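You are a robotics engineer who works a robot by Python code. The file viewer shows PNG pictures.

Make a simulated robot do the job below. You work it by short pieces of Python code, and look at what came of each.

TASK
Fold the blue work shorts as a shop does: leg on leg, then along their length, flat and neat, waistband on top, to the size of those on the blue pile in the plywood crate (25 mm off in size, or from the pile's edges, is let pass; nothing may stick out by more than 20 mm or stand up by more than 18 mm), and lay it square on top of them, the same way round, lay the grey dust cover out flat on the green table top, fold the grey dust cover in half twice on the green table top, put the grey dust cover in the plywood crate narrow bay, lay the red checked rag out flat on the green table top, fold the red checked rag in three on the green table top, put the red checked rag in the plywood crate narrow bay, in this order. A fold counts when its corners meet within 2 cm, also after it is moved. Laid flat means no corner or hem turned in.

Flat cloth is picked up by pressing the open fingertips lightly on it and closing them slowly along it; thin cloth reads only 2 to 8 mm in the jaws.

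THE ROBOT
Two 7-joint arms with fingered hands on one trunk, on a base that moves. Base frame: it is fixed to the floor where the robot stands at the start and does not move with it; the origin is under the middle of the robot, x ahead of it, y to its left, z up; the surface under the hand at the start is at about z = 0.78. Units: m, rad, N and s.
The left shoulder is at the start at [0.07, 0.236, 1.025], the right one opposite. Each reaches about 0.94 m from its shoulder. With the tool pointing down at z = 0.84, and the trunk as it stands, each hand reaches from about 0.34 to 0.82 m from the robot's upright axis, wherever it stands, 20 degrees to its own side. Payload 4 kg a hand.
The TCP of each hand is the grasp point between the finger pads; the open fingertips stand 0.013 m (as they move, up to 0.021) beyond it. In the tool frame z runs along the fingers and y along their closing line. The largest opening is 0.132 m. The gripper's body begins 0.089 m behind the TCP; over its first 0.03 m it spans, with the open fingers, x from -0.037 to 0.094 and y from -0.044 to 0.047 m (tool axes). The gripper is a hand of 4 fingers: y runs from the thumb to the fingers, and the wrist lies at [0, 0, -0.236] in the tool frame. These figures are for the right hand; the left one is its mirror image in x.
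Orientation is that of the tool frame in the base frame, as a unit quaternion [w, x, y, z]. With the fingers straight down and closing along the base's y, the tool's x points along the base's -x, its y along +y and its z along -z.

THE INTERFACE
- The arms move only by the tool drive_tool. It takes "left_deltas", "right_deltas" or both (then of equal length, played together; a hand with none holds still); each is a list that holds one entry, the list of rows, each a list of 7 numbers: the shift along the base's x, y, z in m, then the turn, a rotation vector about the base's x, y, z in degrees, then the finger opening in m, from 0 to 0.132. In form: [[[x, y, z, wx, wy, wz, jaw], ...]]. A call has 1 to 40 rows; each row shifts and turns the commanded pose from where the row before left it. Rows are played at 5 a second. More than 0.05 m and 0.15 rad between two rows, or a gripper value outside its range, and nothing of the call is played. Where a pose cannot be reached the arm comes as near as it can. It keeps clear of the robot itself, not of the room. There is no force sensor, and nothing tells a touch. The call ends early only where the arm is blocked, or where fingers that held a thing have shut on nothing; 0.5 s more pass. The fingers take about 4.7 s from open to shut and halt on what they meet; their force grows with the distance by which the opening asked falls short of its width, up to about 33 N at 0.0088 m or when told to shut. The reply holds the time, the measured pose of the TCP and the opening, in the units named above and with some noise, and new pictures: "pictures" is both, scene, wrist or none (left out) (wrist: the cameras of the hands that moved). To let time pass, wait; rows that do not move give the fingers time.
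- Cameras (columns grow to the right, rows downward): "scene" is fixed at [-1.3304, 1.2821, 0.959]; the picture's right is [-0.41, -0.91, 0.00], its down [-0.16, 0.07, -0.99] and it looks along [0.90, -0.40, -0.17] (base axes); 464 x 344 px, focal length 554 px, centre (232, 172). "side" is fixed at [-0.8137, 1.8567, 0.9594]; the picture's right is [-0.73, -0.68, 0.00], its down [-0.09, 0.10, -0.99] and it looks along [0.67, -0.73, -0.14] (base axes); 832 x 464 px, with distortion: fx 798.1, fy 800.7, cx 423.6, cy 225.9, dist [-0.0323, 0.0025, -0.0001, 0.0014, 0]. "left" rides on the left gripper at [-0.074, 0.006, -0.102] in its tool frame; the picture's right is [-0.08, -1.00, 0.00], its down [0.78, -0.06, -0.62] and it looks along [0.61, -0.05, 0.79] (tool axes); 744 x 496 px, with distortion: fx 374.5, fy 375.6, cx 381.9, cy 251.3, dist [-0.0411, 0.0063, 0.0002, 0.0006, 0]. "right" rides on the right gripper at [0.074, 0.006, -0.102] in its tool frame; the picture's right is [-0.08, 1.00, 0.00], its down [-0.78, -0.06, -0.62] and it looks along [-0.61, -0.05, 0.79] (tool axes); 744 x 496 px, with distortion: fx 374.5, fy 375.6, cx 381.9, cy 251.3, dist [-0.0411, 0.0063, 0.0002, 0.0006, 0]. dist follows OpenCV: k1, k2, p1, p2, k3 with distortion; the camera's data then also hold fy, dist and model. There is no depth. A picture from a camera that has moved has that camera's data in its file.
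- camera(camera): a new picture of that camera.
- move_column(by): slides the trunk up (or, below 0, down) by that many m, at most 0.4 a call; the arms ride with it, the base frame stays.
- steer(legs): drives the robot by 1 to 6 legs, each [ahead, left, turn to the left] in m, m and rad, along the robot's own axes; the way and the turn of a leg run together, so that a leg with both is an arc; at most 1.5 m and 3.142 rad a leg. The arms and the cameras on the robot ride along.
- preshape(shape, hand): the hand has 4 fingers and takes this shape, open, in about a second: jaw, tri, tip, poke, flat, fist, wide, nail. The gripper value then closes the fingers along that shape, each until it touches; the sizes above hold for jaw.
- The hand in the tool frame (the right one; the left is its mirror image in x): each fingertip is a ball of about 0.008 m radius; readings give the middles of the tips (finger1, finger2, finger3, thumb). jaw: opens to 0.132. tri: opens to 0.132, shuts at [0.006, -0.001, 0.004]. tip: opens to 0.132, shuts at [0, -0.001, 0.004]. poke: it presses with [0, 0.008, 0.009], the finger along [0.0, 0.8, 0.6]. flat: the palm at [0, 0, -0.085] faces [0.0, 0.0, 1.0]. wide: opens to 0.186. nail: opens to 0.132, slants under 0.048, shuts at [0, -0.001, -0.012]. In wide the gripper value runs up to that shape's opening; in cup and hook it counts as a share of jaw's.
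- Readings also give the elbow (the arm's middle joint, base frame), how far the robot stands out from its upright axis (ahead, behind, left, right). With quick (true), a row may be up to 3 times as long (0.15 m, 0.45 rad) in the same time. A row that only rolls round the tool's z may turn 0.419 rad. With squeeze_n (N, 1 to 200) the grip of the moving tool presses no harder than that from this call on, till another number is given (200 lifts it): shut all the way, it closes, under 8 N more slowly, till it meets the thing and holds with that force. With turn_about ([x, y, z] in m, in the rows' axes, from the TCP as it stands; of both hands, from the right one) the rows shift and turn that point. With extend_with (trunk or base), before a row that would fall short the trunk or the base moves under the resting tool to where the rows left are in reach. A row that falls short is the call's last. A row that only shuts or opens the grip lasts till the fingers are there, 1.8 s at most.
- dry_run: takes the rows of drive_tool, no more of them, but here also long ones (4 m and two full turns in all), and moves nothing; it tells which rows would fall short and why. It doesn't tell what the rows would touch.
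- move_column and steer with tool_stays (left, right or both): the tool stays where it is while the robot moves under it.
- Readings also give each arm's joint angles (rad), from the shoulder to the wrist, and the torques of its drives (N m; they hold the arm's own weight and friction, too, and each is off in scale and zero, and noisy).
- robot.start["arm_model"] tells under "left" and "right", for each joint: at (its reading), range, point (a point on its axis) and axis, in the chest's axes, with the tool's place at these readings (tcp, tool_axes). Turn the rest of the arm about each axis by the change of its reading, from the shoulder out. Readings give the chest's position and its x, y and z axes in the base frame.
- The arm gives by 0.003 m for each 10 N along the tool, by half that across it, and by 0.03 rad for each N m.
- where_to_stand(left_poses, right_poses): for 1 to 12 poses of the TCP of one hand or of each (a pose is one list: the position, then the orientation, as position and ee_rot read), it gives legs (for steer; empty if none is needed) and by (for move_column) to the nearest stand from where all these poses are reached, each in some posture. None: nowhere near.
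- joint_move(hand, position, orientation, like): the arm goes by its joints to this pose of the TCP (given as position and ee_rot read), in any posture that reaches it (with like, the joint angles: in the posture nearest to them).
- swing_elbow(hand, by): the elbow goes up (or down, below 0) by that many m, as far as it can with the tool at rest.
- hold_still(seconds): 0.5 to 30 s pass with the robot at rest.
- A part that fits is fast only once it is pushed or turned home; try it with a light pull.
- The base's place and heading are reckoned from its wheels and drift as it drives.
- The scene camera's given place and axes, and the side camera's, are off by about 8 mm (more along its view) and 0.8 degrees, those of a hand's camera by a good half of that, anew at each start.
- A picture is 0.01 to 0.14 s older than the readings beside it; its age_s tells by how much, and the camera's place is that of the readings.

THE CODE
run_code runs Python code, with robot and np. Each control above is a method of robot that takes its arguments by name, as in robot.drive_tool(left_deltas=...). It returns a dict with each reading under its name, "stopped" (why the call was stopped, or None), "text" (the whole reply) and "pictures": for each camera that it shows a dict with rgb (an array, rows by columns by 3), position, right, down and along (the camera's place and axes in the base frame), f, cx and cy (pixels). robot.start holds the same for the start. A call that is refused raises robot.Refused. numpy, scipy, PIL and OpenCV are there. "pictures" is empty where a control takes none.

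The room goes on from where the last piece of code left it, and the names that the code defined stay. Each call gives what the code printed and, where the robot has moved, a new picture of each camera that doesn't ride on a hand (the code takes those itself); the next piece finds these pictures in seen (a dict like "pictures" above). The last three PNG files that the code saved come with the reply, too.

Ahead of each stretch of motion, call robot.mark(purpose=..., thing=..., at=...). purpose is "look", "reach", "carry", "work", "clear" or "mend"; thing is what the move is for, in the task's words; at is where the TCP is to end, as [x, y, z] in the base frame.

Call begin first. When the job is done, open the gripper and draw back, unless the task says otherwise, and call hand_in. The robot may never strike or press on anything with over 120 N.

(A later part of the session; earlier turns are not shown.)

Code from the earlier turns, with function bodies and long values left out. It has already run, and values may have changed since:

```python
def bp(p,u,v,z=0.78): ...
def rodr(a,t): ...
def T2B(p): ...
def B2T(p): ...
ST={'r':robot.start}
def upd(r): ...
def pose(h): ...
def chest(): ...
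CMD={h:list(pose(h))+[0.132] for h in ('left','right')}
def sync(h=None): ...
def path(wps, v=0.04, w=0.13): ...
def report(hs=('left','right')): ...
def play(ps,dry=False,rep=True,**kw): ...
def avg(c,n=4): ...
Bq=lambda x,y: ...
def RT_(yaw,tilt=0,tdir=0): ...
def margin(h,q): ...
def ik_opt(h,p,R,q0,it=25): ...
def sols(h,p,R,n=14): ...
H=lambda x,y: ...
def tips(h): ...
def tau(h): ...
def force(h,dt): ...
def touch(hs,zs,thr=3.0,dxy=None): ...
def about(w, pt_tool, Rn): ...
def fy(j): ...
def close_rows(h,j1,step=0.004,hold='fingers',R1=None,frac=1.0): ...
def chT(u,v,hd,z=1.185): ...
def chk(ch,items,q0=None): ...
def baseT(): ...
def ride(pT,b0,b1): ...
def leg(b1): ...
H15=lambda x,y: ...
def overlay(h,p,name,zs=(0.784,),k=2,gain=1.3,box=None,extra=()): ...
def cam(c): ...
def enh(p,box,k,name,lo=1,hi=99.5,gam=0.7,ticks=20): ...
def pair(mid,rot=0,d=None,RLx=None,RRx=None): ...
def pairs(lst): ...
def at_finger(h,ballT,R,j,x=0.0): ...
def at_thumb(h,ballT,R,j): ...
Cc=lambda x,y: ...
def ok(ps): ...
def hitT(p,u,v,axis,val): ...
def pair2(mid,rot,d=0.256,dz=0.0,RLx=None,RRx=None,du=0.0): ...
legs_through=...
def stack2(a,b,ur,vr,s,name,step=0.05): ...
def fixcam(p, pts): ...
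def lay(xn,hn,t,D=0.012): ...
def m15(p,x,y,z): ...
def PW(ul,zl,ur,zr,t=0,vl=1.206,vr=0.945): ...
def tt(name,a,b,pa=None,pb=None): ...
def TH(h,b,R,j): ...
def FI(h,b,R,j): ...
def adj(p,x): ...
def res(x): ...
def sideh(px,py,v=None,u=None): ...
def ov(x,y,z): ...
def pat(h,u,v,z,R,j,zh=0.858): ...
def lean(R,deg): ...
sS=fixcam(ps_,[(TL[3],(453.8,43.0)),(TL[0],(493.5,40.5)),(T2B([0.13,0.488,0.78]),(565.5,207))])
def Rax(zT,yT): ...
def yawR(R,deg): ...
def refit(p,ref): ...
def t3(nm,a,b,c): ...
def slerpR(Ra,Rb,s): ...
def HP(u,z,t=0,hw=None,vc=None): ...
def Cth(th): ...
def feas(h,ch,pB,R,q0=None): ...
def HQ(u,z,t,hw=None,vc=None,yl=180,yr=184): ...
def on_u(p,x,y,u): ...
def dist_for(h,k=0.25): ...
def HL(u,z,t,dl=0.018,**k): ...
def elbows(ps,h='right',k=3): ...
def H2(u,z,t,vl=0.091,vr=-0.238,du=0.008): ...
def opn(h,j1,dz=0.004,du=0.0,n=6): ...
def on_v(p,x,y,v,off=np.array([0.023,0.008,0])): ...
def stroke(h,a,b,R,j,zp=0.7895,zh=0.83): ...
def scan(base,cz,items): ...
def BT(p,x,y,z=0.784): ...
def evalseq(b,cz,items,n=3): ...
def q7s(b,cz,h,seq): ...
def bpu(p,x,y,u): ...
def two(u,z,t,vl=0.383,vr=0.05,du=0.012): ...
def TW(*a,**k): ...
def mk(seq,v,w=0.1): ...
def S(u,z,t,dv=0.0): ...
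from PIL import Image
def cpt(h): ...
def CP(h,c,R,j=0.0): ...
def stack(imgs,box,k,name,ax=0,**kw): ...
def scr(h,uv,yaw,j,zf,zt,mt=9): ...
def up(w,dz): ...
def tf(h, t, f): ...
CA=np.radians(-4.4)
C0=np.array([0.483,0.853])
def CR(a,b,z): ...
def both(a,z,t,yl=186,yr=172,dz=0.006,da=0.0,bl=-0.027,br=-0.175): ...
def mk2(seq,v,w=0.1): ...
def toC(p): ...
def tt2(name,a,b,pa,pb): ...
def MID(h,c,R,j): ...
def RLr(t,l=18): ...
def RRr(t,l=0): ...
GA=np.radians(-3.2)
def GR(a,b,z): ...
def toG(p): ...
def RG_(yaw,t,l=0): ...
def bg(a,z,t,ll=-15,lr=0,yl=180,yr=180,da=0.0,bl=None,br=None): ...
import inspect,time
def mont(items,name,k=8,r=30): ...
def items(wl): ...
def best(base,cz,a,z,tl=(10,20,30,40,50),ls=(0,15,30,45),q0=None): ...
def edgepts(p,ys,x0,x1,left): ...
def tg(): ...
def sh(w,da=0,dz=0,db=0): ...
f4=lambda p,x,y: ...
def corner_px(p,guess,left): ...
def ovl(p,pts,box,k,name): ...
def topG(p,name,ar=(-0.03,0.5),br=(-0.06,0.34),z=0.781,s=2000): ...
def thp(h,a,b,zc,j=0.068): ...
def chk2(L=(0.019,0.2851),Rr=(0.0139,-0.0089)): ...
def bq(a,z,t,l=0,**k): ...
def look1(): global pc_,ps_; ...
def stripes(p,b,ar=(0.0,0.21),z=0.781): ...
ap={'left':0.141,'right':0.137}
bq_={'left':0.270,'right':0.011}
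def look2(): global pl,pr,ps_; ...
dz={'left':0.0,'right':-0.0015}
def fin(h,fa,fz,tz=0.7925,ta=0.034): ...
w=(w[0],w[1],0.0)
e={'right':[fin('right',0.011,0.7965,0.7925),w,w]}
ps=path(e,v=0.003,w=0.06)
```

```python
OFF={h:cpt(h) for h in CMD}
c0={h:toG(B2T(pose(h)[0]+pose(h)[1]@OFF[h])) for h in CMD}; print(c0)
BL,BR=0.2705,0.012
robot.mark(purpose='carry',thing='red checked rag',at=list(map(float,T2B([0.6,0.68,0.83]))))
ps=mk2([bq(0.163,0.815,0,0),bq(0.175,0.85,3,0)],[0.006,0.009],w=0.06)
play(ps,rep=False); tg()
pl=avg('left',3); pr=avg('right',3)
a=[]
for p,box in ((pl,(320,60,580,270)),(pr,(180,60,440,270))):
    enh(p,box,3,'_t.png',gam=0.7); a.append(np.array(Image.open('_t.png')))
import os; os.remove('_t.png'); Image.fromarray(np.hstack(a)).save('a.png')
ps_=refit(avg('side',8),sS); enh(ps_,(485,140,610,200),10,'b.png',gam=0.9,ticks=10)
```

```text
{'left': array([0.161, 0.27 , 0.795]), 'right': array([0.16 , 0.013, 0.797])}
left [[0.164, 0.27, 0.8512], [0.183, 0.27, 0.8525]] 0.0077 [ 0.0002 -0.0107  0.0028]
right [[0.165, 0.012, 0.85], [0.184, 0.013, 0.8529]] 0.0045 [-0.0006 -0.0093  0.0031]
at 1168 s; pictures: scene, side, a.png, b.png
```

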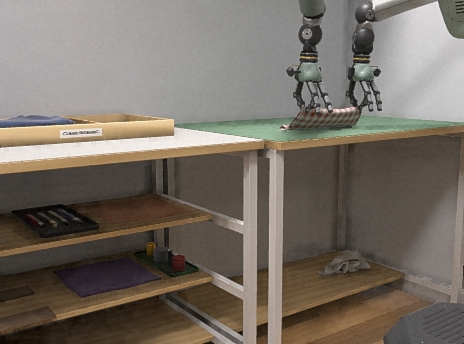

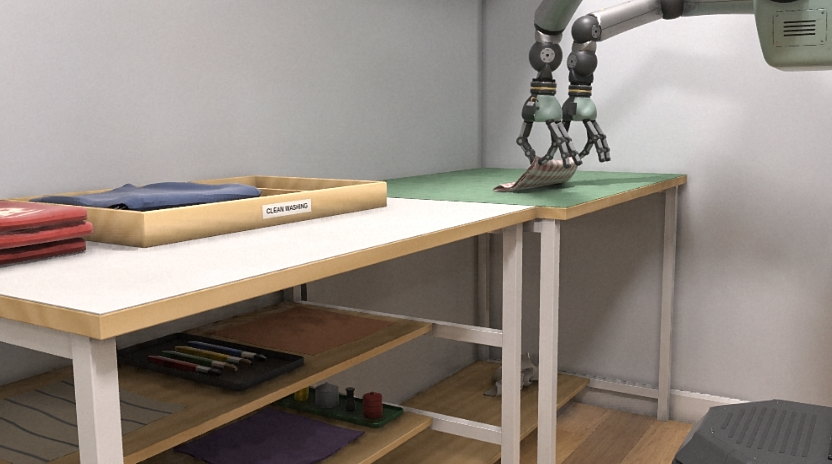

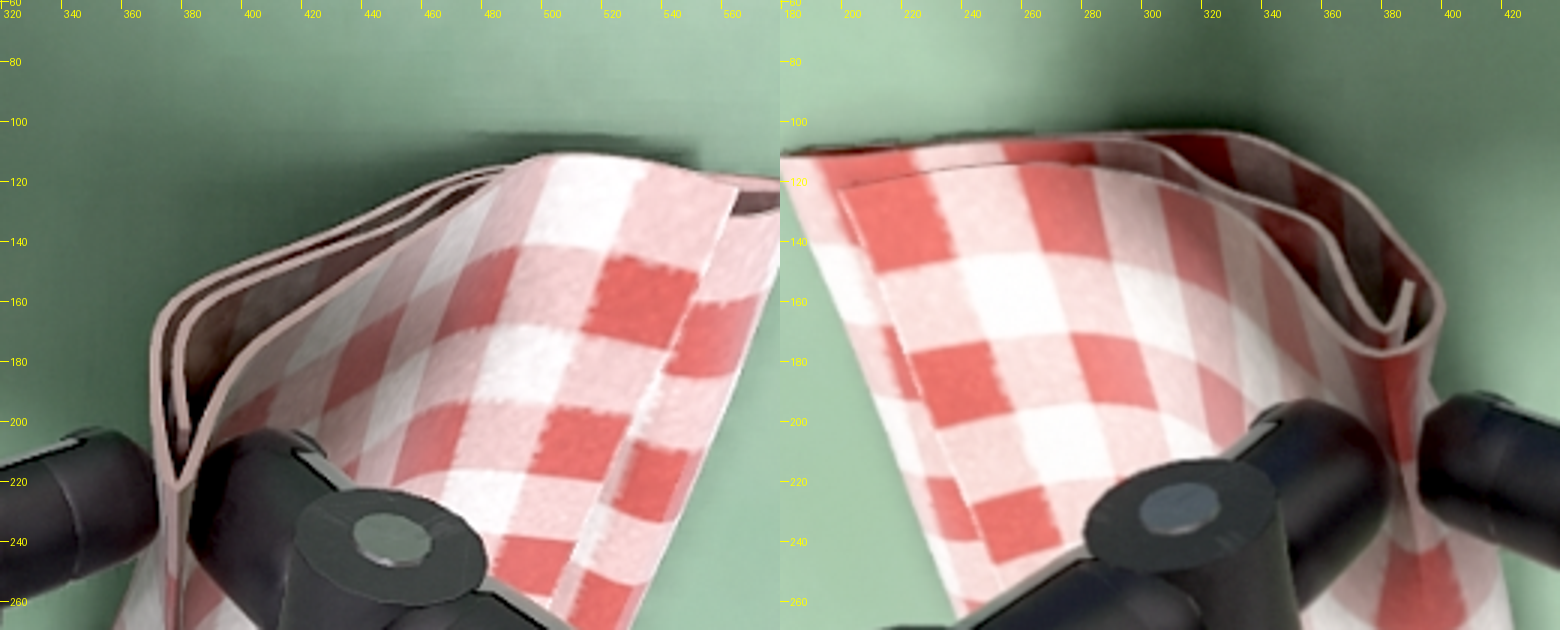

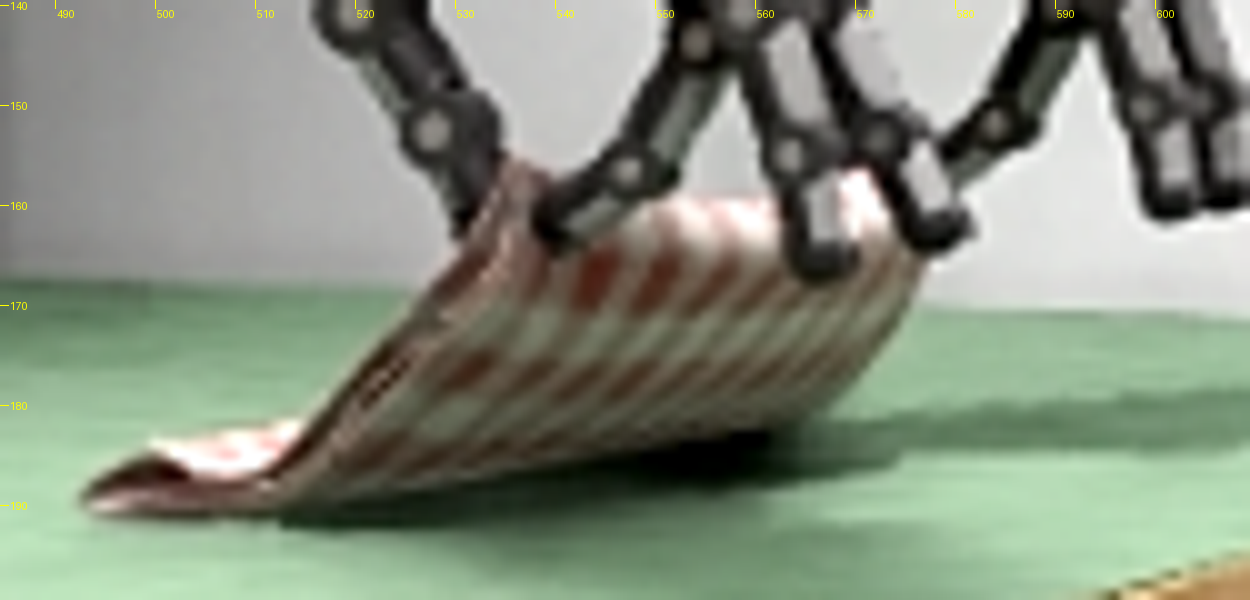

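```python
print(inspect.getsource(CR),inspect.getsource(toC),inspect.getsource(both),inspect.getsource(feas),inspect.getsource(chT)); print(C0,CA)
def Rp(yawp,t,l):
    # pair turned by yawp (deg, T frame) from facing +u; t tilt toward the thumb side, l lean (+ wrist to the pair's right)
    return rodr(np.array([0,0,1.]),np.radians(yawp))@lean(RT_(180,abs(t),0 if t>=0 else 180),l)
ca=np.degrees(CA)
for base in ((0.05,0.888,-4),(0.05,0.888,-14),(0.09,0.888,-10)):
  for cz in (1.235,1.15):
    print('CCW'); scan(base,cz,{'left':[(CR(0.035,b,z),Rp(90+ca,t,-12)) for b,z,t in ((-0.05,0.98,0),(-0.16,0.825,-10),(-0.08,0.81,-10))],'right':[(CR(0.295,b,z),Rp(90+ca,t,-20)) for b,z,t in ((-0.05,0.98,0),(-0.16,0.825,-10),(-0.08,0.81,-10))]})
    print('CW'); scan(base,cz,{'left':[(CR(0.295,b,z),Rp(-90+ca,t,20)) for b,z,t in ((-0.17,0.98,0),(-0.055,0.825,-20),(-0.14,0.81,-10))],'right':[(CR(0.035,b,z),Rp(-90+ca,t,12)) for b,z,t in ((-0.17,0.98,0),(-0.055,0.825,-20),(-0.14,0.81,-10))]})
```

```text
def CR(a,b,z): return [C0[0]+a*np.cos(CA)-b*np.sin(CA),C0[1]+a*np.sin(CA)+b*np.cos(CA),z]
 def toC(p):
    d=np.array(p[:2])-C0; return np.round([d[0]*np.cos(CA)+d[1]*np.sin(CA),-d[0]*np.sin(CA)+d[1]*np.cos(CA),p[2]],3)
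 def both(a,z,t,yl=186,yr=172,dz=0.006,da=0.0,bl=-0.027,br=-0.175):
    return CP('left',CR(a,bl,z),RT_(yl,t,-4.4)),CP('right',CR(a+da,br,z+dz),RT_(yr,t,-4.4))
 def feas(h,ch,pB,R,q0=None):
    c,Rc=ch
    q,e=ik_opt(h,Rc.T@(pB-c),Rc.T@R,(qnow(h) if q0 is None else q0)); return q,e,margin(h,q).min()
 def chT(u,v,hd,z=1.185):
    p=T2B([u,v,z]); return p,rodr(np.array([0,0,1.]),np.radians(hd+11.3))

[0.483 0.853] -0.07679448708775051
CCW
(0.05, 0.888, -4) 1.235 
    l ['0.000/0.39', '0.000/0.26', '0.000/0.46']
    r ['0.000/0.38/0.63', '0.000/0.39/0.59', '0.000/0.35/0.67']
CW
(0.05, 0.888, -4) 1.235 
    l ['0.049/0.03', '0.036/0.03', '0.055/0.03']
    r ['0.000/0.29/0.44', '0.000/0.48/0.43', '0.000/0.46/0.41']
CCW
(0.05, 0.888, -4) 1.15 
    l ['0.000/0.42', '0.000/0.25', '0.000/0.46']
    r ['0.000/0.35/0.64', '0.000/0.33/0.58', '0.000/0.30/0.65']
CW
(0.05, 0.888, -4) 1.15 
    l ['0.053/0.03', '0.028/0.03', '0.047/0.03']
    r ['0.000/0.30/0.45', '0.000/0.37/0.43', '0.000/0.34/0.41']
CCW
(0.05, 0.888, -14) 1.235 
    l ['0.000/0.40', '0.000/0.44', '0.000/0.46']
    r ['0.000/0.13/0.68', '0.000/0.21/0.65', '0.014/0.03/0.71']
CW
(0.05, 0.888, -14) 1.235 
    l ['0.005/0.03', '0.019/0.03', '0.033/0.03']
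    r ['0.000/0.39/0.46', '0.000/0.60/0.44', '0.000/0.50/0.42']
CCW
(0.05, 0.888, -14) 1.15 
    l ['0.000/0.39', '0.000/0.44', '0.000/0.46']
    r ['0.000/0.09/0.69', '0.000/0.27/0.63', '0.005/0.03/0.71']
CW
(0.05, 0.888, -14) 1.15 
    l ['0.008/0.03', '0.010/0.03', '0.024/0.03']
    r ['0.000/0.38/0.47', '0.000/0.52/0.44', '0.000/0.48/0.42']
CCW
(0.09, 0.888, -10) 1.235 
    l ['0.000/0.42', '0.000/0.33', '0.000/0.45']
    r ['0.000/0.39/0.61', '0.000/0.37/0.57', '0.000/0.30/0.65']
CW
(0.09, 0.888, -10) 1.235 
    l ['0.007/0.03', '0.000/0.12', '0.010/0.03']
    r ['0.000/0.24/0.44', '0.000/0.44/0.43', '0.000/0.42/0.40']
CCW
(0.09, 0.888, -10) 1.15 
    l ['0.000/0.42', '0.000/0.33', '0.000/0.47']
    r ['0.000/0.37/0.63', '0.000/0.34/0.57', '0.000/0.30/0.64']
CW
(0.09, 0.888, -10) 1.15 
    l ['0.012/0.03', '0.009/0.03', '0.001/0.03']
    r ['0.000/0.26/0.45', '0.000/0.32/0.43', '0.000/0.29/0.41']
at 1168 s; pictures: none, as the robot has not moved
```

```python
HD=0.1295
def pair(c,psi,t=0,ll=0,lr=0,hd=None,dzl=0,dzr=0):
    hd=HD if hd is None else hd
    n=np.array([-np.sin(np.radians(psi)),np.cos(np.radians(psi)),0]); c=np.array(c,float)
    return CP('left',c+hd*n+[0,0,dzl],Rp(psi,t,ll)),CP('right',c-hd*n+[0,0,dzr],Rp(psi,t,lr))
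ga=np.degrees(GA); bm=(BL+BR)/2
seq=[pair(GR(0.205,bm,0.90),ga,3),pair(GR(0.225,bm,0.95),ga,2),pair(GR(0.222,bm-0.005,0.985),ga+20,0,-3,-4),pair(GR(0.21,bm-0.02,1.0),ga+45,0,-6,-9),pair(GR(0.2,bm-0.035,1.005),ga+68,0,-9,-14),pair(GR(0.195,bm-0.05,1.005),ga+90,0,-12,-18)]
ps=mk2(seq,[0.012,0.014,0.018,0.018,0.018,0.016],w=0.085)
print(len(ps['left']),ok(ps),elbows(ps).min())
print(np.round([np.linalg.norm((a[0]+a[1]@OFF['left'])-(b[0]+b[1]@OFF['right'])) for a,b in zip(ps['left'],ps['right'])],3))
```

```text
every row is in reach
left fingertips at the last pose, as now bent (base frame): [[0.153, -0.014, 1.0], [0.165, 0.059, 1.006], [0.198, -0.018, 1.015], [0.162, 0.078, 1.006]]
right fingertips at the last pose, as now bent (base frame): [[0.453, 0.032, 1.013], [0.422, 0.095, 1.006], [0.409, 0.025, 0.999], [0.418, 0.114, 1.007]]
30 True -0.232
[0.259 0.259 0.259 0.259 0.259 0.259 0.259 0.259 0.259 0.256 0.255 0.255 0.256 0.259 0.256 0.254 0.253 0.254 0.256 0.259 0.256 0.254 0.254 0.256 0.259 0.256
 0.254 0.254 0.256 0.259]
at 1168 s; pictures: scene, side
```

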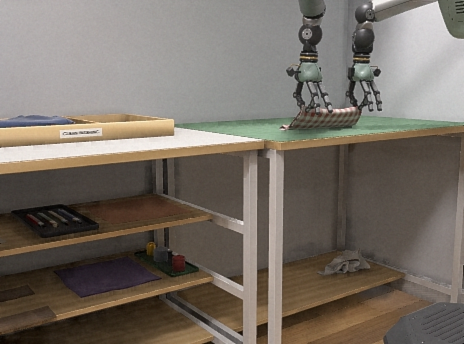

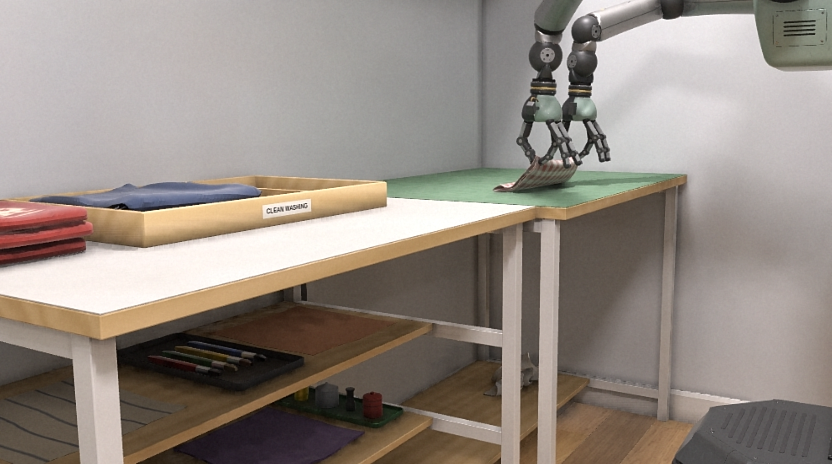

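```python
k=9
play({h:ps[h][:k] for h in ps},rep=False); rest={h:ps[h][k:] for h in ps}; tg()
pl=avg('left',3); pr=avg('right',3)
a=[]
for p,box in ((pl,(270,0,530,270)),(pr,(230,0,490,270))):
    enh(p,box,3,'_t.png',gam=0.7); a.append(np.array(Image.open('_t.png')))
import os; os.remove('_t.png'); Image.fromarray(np.hstack(a)).save('a.png')
ps_=refit(avg('side',3),sS); enh(ps_,(485,100,610,200),8,'b.png',gam=0.9,ticks=10)
```

```text
left [[0.214, 0.271, 0.9516], [0.233, 0.27, 0.9525]] 0.0079 [ 0.0002 -0.0107  0.0028]
right [[0.215, 0.013, 0.9499], [0.234, 0.013, 0.9526]] 0.0045 [-0.0006 -0.0093  0.0031]
at 1173 s; pictures: scene, side, a.png, b.png
```

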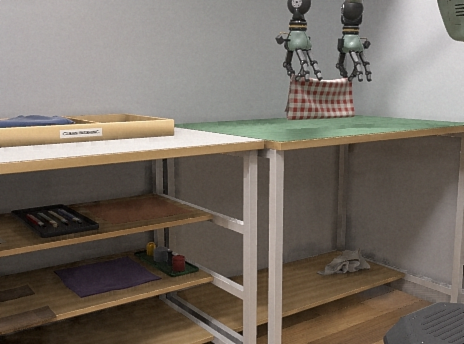

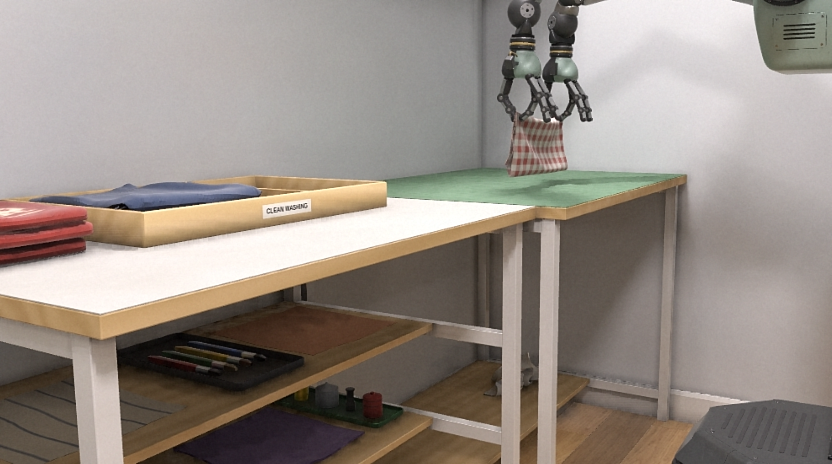

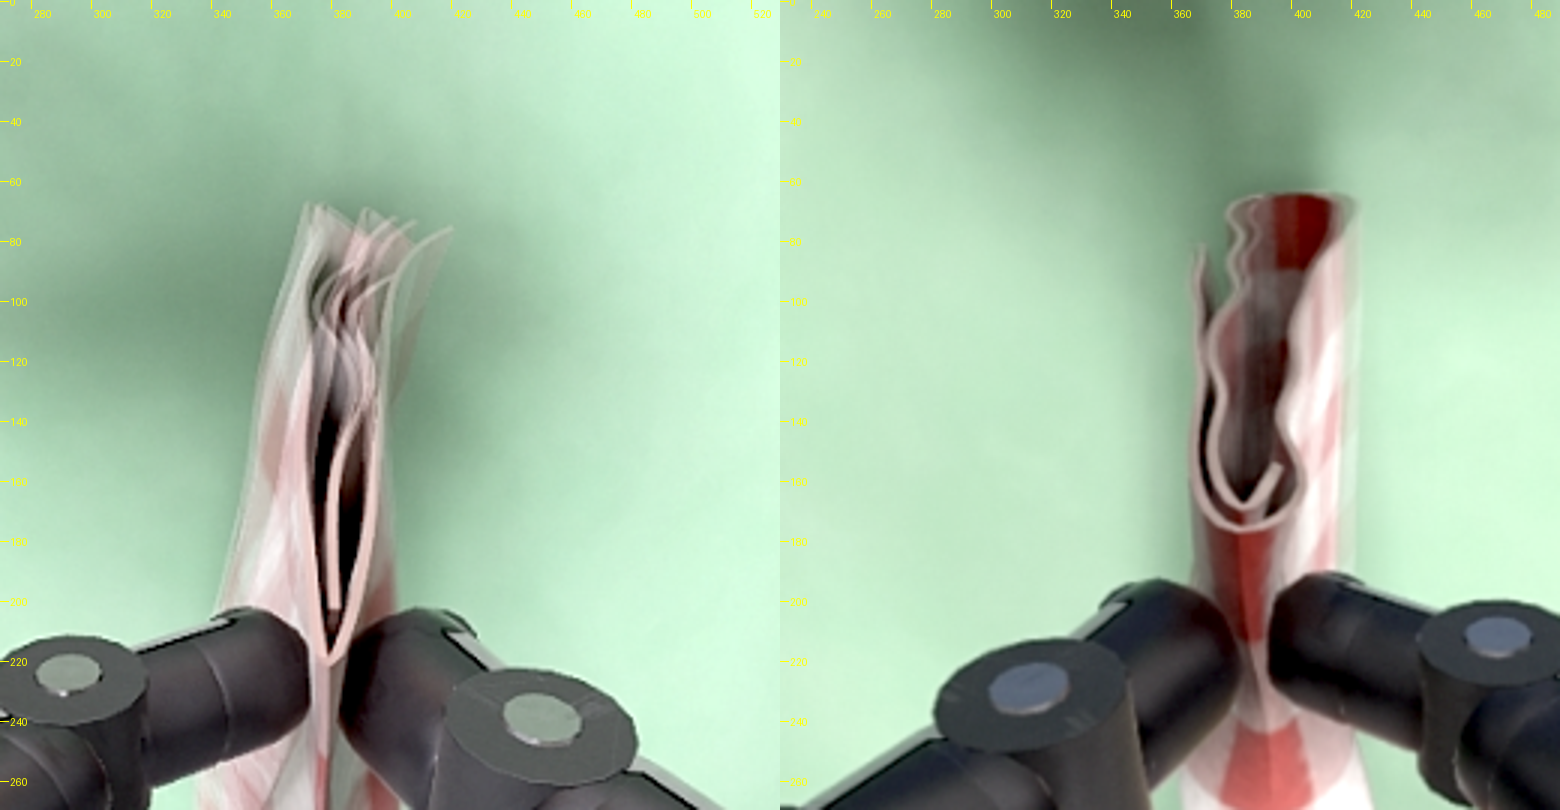

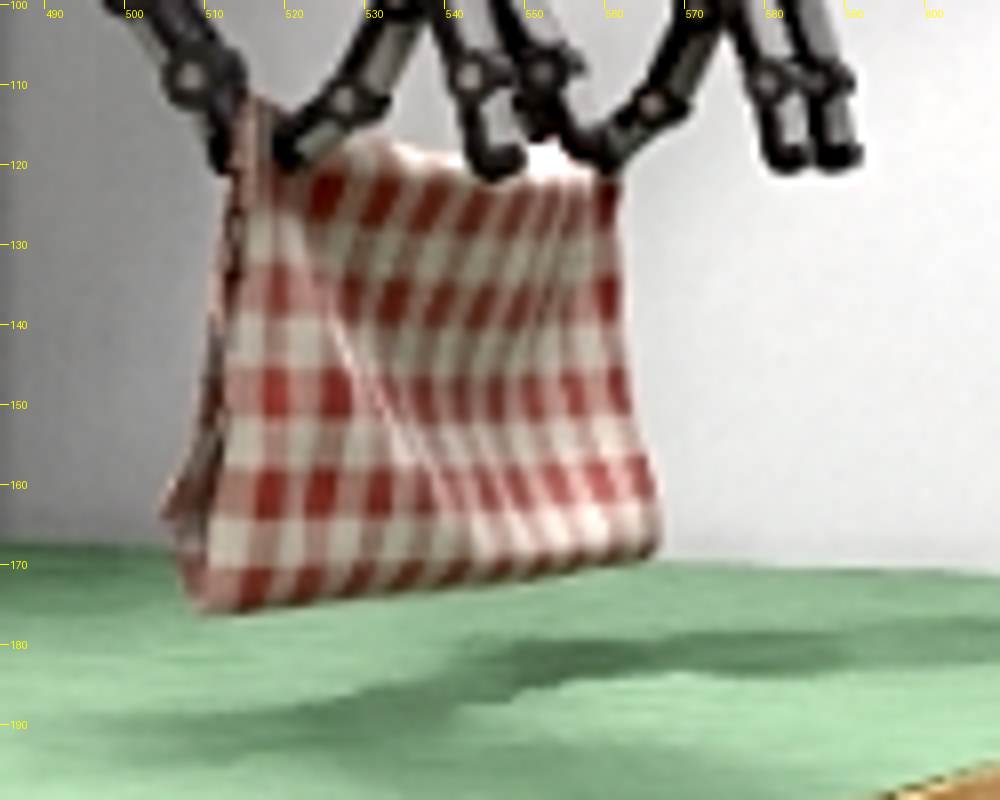

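```python
play(rest,rep=False); tg()
legs=legs_through([(-0.27,0.885,-3.5)]); print(legs)
r=upd(robot.steer(legs=legs)); print(r['stopped']); sync(); CMD['left'][2]=CMD['right'][2]=0.0
print(baseT()); report()
pl=avg('left',3); pr=avg('right',3)
Image.fromarray(np.concatenate([pl['rgb'],pr['rgb']],1)).save('c.png')
```

```text
left [[0.065, 0.081, 1.0067], [0.065, 0.1, 1.0071]] 0.0077 [ 0.0002 -0.0107  0.0028]
right [[0.324, 0.083, 1.0057], [0.324, 0.102, 1.0085]] 0.0047 [-0.0001 -0.0092  0.0023]
[[-0.019230691257702763, 0.7844677676798258, 0.0006169755023669252]]
None
(np.float64(-0.26536071572478925), np.float64(0.8817902134578426), np.float64(-3.674689645157107))
left pos [0.0423 0.8378 1.0092] T [0.2056 0.8133 1.0092] err [0. 0. 0.] roterr [0. 0. 0.] jaw 0.0077 q [ 2.1   0.07 -1.88  1.86 -1.22  0.22  1.79] elbowT [0.12 1.09 1.4 ]
right pos [0.2985 0.8764 1.0105] T [0.4644 0.8009 1.0105] err [0. 0. 0.] roterr [0. 0. 0.] jaw 0.0047 q [ 1.97 -0.04 -2.25  0.98 -1.02  0.44 -2.03] elbowT [0.11 0.66 1.35]
t 1182.2 base [-0.4409, 0.8149, 0.134] chest [-0.433, 0.8127, 1.2342]
at 1183 s; pictures: scene, side, c.png
```

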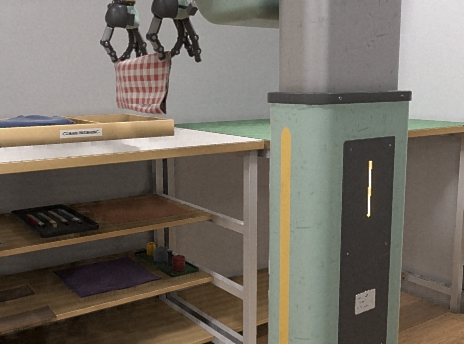

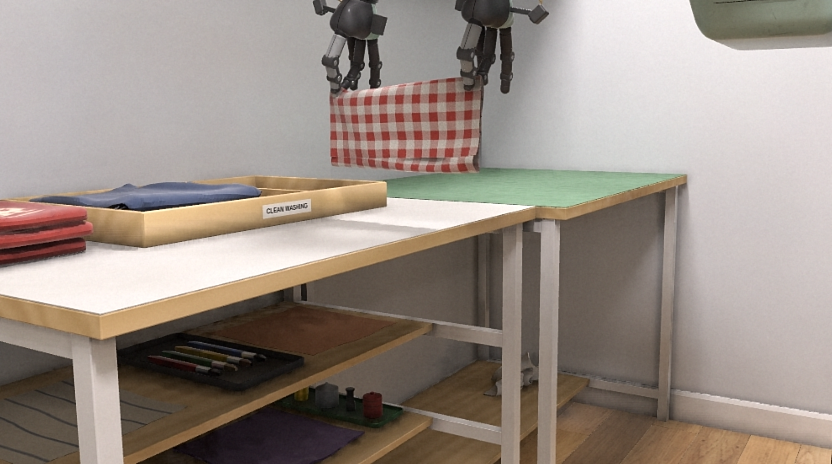

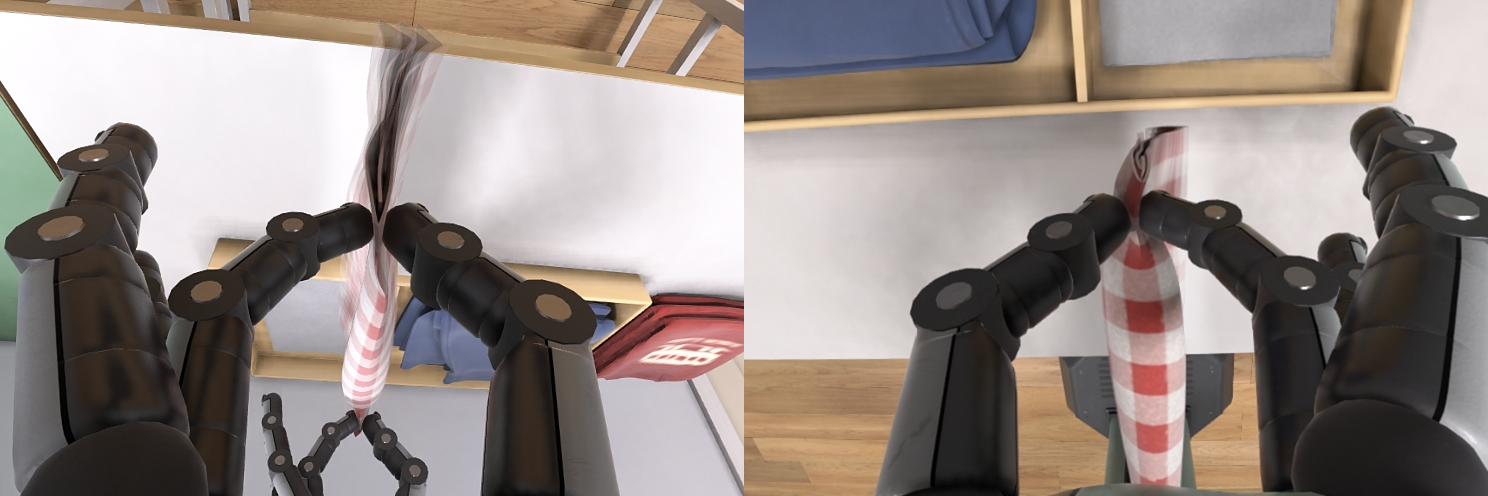

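```python
pr=avg('right',4); pl=avg('left',4)
enh(pr,(300,0,700,140),3,'a.png',gam=0.9); enh(pl,(190,220,470,410),4,'b.png',gam=0.9)
for nm,(x,y) in {'div near':(338,101),'div far':(332,2),'rim L':(5,124),'rim R inner':(641,93),'rim R outer':(651,100),'R wall far':(662,2)}.items():
    P=B2T(bp(pr,x,y,0.82)); print(nm,np.round(P,3),toC(P))
```

```text
div near [0.513 0.833 0.82 ] [ 0.031 -0.018  0.82 ]
div far [0.58  0.826 0.82 ] [ 0.099 -0.019  0.82 ]
rim L [0.537 1.116 0.82 ] [0.034 0.266 0.82 ]
rim R inner [0.489 0.599 0.82 ] [ 0.026 -0.252  0.82 ]
rim R outer [0.483 0.591 0.82 ] [ 0.02  -0.261  0.82 ]
R wall far [0.55  0.589 0.82 ] [ 0.087 -0.258  0.82 ]
at 1183 s; pictures: a.png, b.png
```

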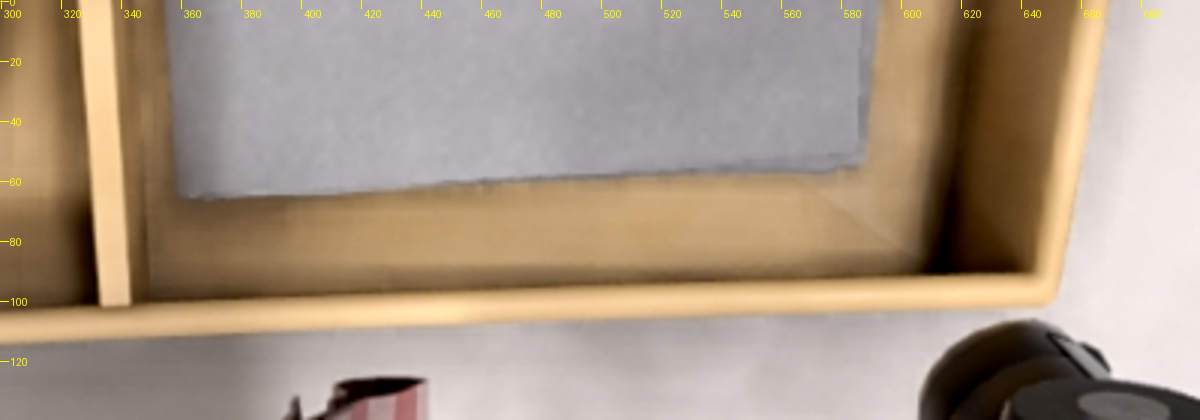

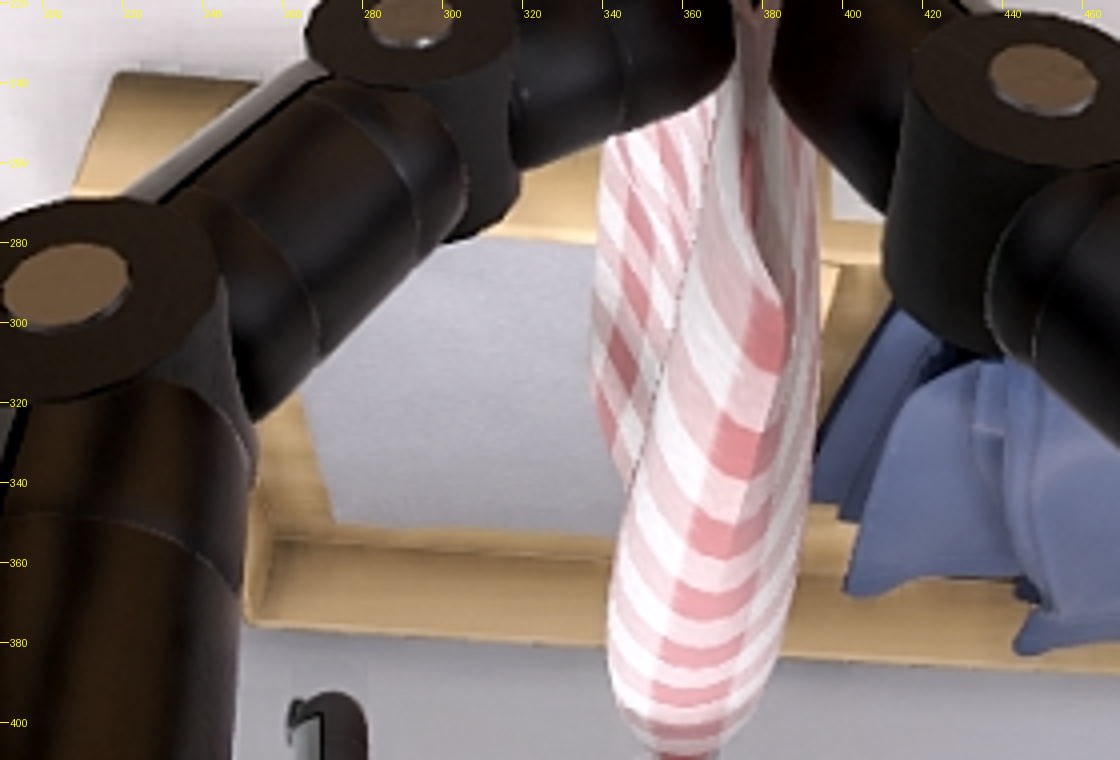

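```python
tt('div near',(397.5,285.5),(338,101)); tt('R corner outer',(207,267),(651,100)); 
for x,y in ((20,359),(200,357),(330,356),(500,352)): P=B2T(bp(pr,x,y,0.78)); print('edge',np.round(P,3),toC(P))
for x,y in ((251,375),(340,380),(440,385)): P=B2T(bp(pl,x,y,0.82)); print('far rim outer',np.round(P,3),toC(P))
for x,y in ((2,341),(20,341),(253,349)): P=B2T(bp(pl,x,y,0.78)); print('wall foot?',np.round(P,3),toC(P))
enh(pl,(0,300,280,420),4,'a.png',gam=0.9); enh(pl,(560,330,744,450),5,'b.png',gam=0.9)
```

```text
div near [0.513 0.837 0.814] [array([-2.4, -0.4]), array([-3.9,  0.4])]
R corner outer [0.484 0.596 0.817] [array([-4.7,  1.7]), array([-8.7,  0.3])]
edge [0.287 1.271 0.78 ] [-0.228  0.402  0.78 ]
edge [0.268 1.044 0.78 ] [-0.229  0.174  0.78 ]
edge [0.253 0.893 0.78 ] [-0.232  0.022  0.78 ]
edge [0.237 0.704 0.78 ] [-0.234 -0.168  0.78 ]
far rim outer [0.817 0.575 0.82 ] [ 0.354 -0.251  0.82 ]
far rim outer [0.829 0.746 0.82 ] [ 0.353 -0.08   0.82 ]
far rim outer [0.844 0.943 0.82 ] [0.353 0.117 0.82 ]
wall foot? [0.792 0.069 0.78 ] [ 0.368 -0.758  0.78 ]
wall foot? [0.789 0.109 0.78 ] [ 0.362 -0.718  0.78 ]
wall foot? [0.788 0.577 0.78 ] [ 0.325 -0.252  0.78 ]
at 1183 s; pictures: a.png, b.png
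```

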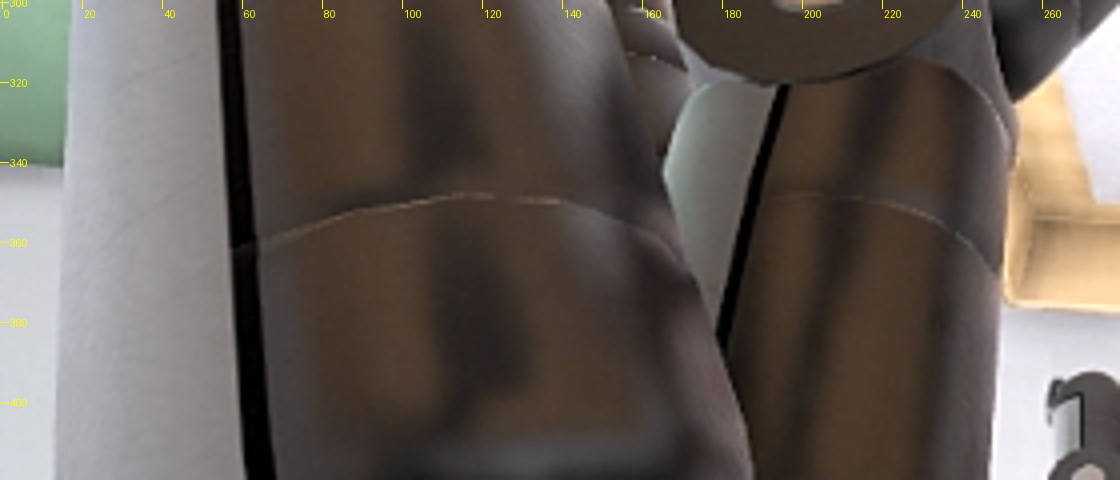

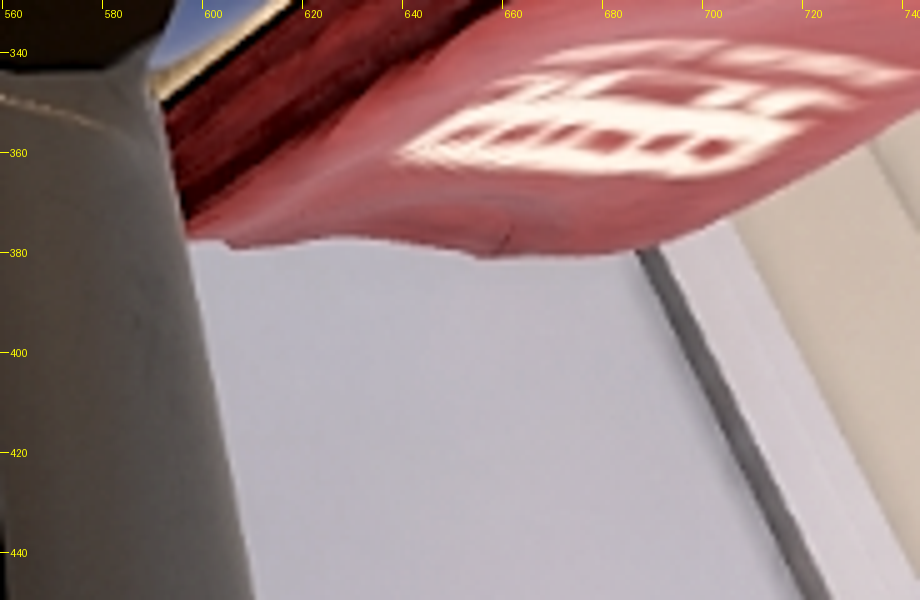

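```python
C0=np.array([0.513,0.835]); CA=np.radians(-5.0)
legs=legs_through([(0.053,0.868,-4.5)]); print(legs)
r=upd(robot.steer(legs=legs)); print(r['stopped']); sync(); CMD['left'][2]=CMD['right'][2]=0.0
print(baseT()); print({h:toC(B2T(pose(h)[0])) for h in CMD})
pl=avg('left',3); pr=avg('right',3)
Image.fromarray(np.concatenate([pl['rgb'],pr['rgb']],1)).save('c.png')
```

```text
[[0.3185366620505631, 0.008936777699214396, -0.01440438304281121]]
None
(np.float64(0.05850831397405951), np.float64(0.8654118251999523), np.float64(-4.5232171696465855))
{'left': array([ 0.019, -0.043,  1.008]), 'right': array([ 0.278, -0.037,  1.009])}
at 1187 s; pictures: scene, side, c.png
```

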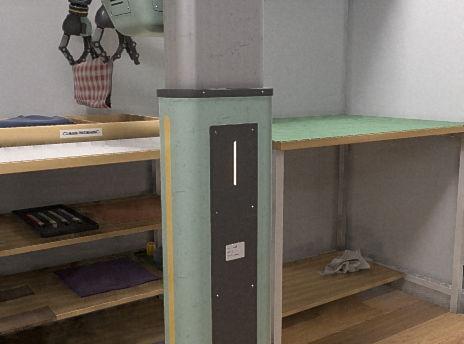

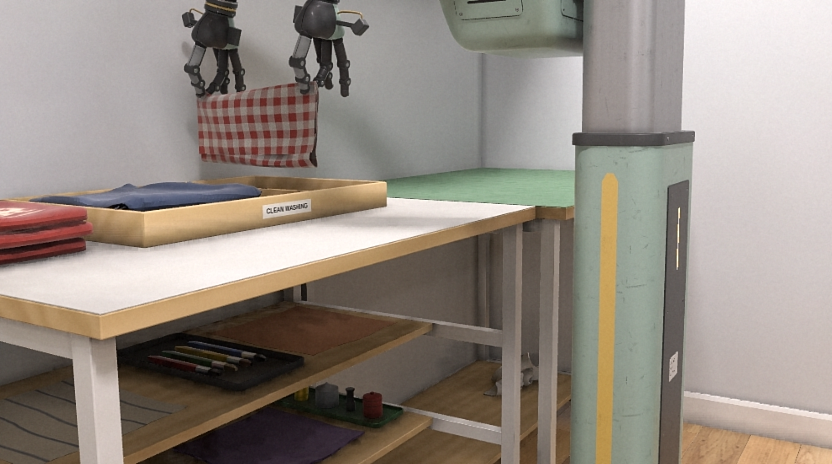

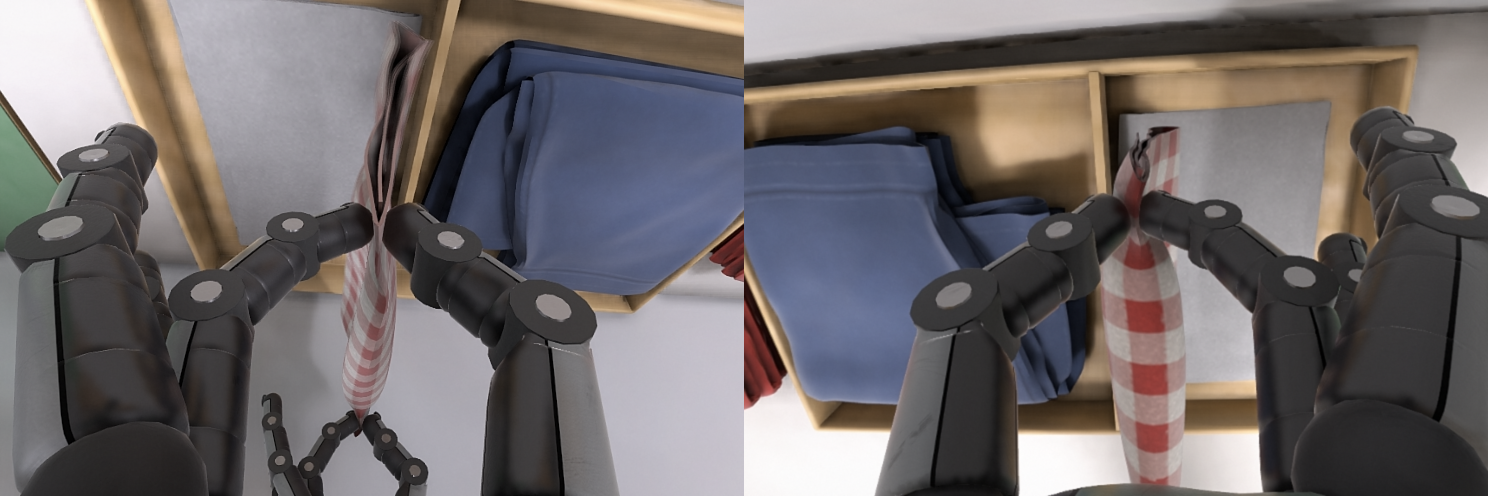

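```python
def pc(p,x,y,z): return toC(B2T(bp(p,x,y,z)))
print('R cam: div far',pc(pr,350,72,0.82),'far rim R outer',pc(pr,673,46,0.82),'far rim R inner',pc(pr,665,56,0.82),'div near',pc(pr,370,428,0.82),'near rim',pc(pr,480,428,0.82))
print('cover far L',pc(pr,376,113,0.793),'far R',pc(pr,587,101,0.793),'near',pc(pr,480,382,0.793))
print('wall foot',[pc(pr,x,y,0.78) for x,y in ((100,56),(350,33),(600,16))])
print('L cam: cover near L',pc(pl,420,15,0.793),'near',pc(pl,330,4,0.793),'div',pc(pl,454,2,0.82),pc(pl,413,200,0.82),'R wall',pc(pl,97,2,0.82),pc(pl,180,200,0.82),'far rim',pc(pl,330,293,0.82))
enh(pr,(330,0,700,160),4,'a.png',gam=0.8)
ps_=refit(avg('side',3),sS); enh(ps_,(170,60,400,230),5,'b.png',gam=0.9)
```

```text
R cam: div far [ 0.344 -0.012  0.82 ] far rim R outer [ 0.349 -0.254  0.82 ] far rim R inner [ 0.342 -0.249  0.82 ] div near [-0.005 -0.003  0.82 ] near rim [-0.01  -0.122  0.82 ]
cover far L [ 0.313 -0.029  0.793] far R [ 0.313 -0.207  0.793] near [ 0.029 -0.126  0.793]
wall foot [array([0.377, 0.21 , 0.78 ]), array([ 0.377, -0.011,  0.78 ]), array([ 0.379, -0.217,  0.78 ])]
L cam: cover near L [ 0.016 -0.017  0.793] near [ 0.016 -0.081  0.793] div [-0.002  0.001  0.82 ] [0.169 0.001 0.82 ] R wall [ 0.019 -0.231  0.82 ] [ 0.193 -0.229  0.82 ] far rim [ 0.342 -0.081  0.82 ]
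at 1187 s; pictures: a.png, b.png
```

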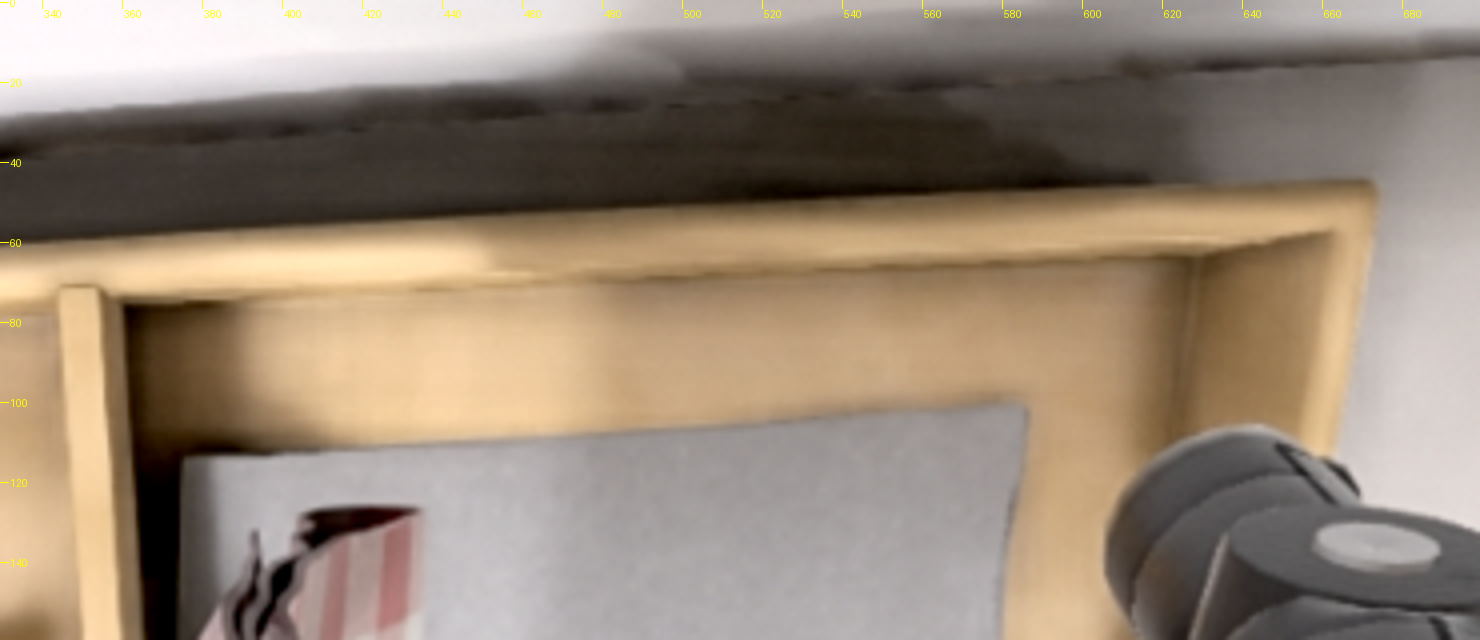

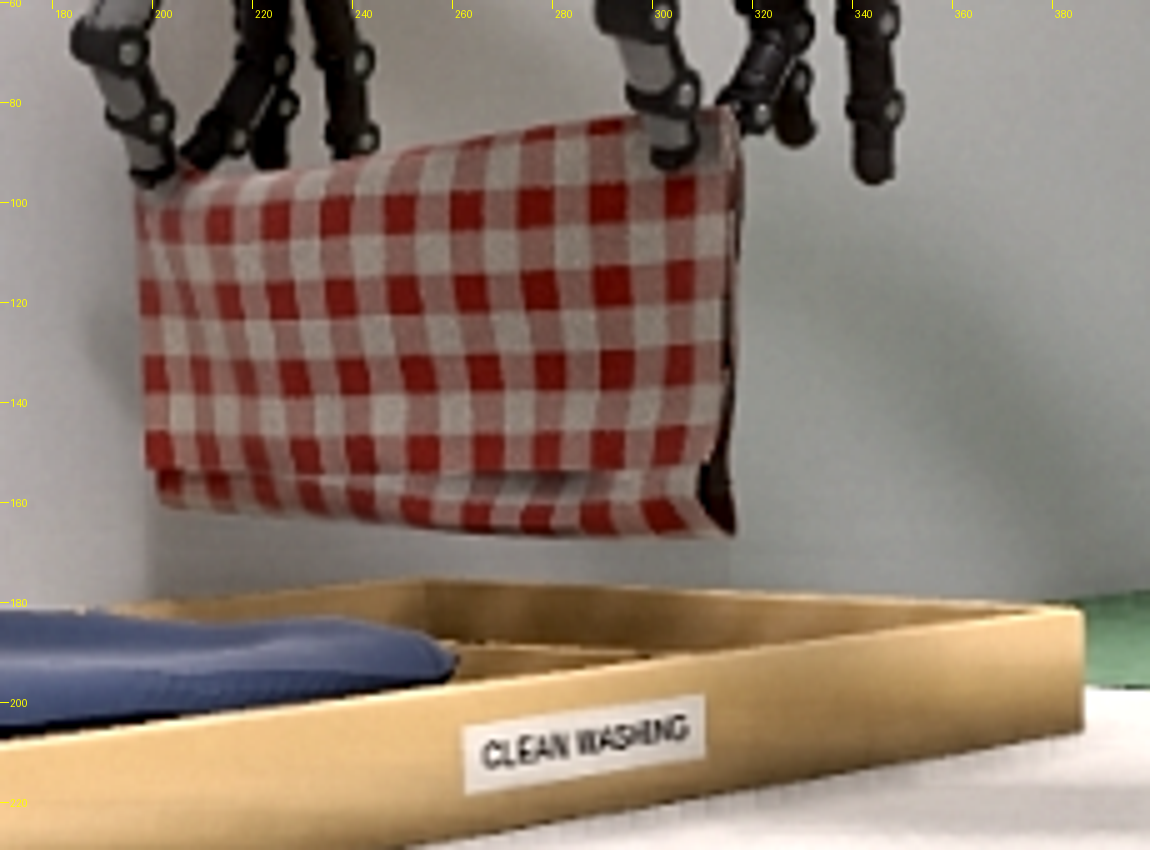

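```python
psi=90+np.degrees(CA)-0.7
def pb(b,z,t=0,a=0.166,ll=-12,lr=-21,dpsi=0,**k): return pair(CR(a,b,z),psi+dpsi,t,ll,lr,**k)
robot.mark(purpose='carry',thing='red checked rag',at=list(map(float,T2B(CR(0.295,-0.165,0.824)))))
s1=[pb(-0.034,0.965),pb(-0.038,0.942),pb(-0.06,0.925,-3),pb(-0.09,0.905,-6)]
s2=[pb(-0.125,0.875,-11),pb(-0.15,0.845,-15),pb(-0.163,0.825,-18)]
ps=mk2(s1+s2,[0.012,0.008,0.008,0.009,0.01,0.009,0.006],w=0.06); print(ok(ps))
n1=len(mk2(s1,[0.012,0.008,0.008,0.009],w=0.06)['left'])
for h in CMD:
    p,R,j=ps[h][-1]; print(h,[toC(B2T(p+R@np.array(t))) for t in ST['r'][h+'_fingertips']], 'cam',toC(B2T(p+R@np.array([0.094 if h=='right' else -0.094,0,-0.089]))))
```

```text
every row is in reach
left fingertips at the last pose, as now bent (base frame): [[0.373, 0.685, 0.843], [0.394, 0.754, 0.828], [0.417, 0.681, 0.861], [0.393, 0.773, 0.822]]
right fingertips at the last pose, as now bent (base frame): [[0.671, 0.717, 0.856], [0.651, 0.779, 0.827], [0.628, 0.712, 0.84], [0.65, 0.798, 0.824]]
True
left [array([ 0.008, -0.237,  0.843]), array([ 0.036, -0.171,  0.828]), array([ 0.051, -0.246,  0.861]), array([ 0.037, -0.152,  0.822])] cam [-0.073 -0.133  0.891]
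right [array([ 0.308, -0.238,  0.855]), array([ 0.295, -0.174,  0.826]), array([ 0.264, -0.238,  0.84 ]), array([ 0.296, -0.155,  0.823])] cam [ 0.352 -0.136  0.941]
at 1187 s; pictures: scene, side
```

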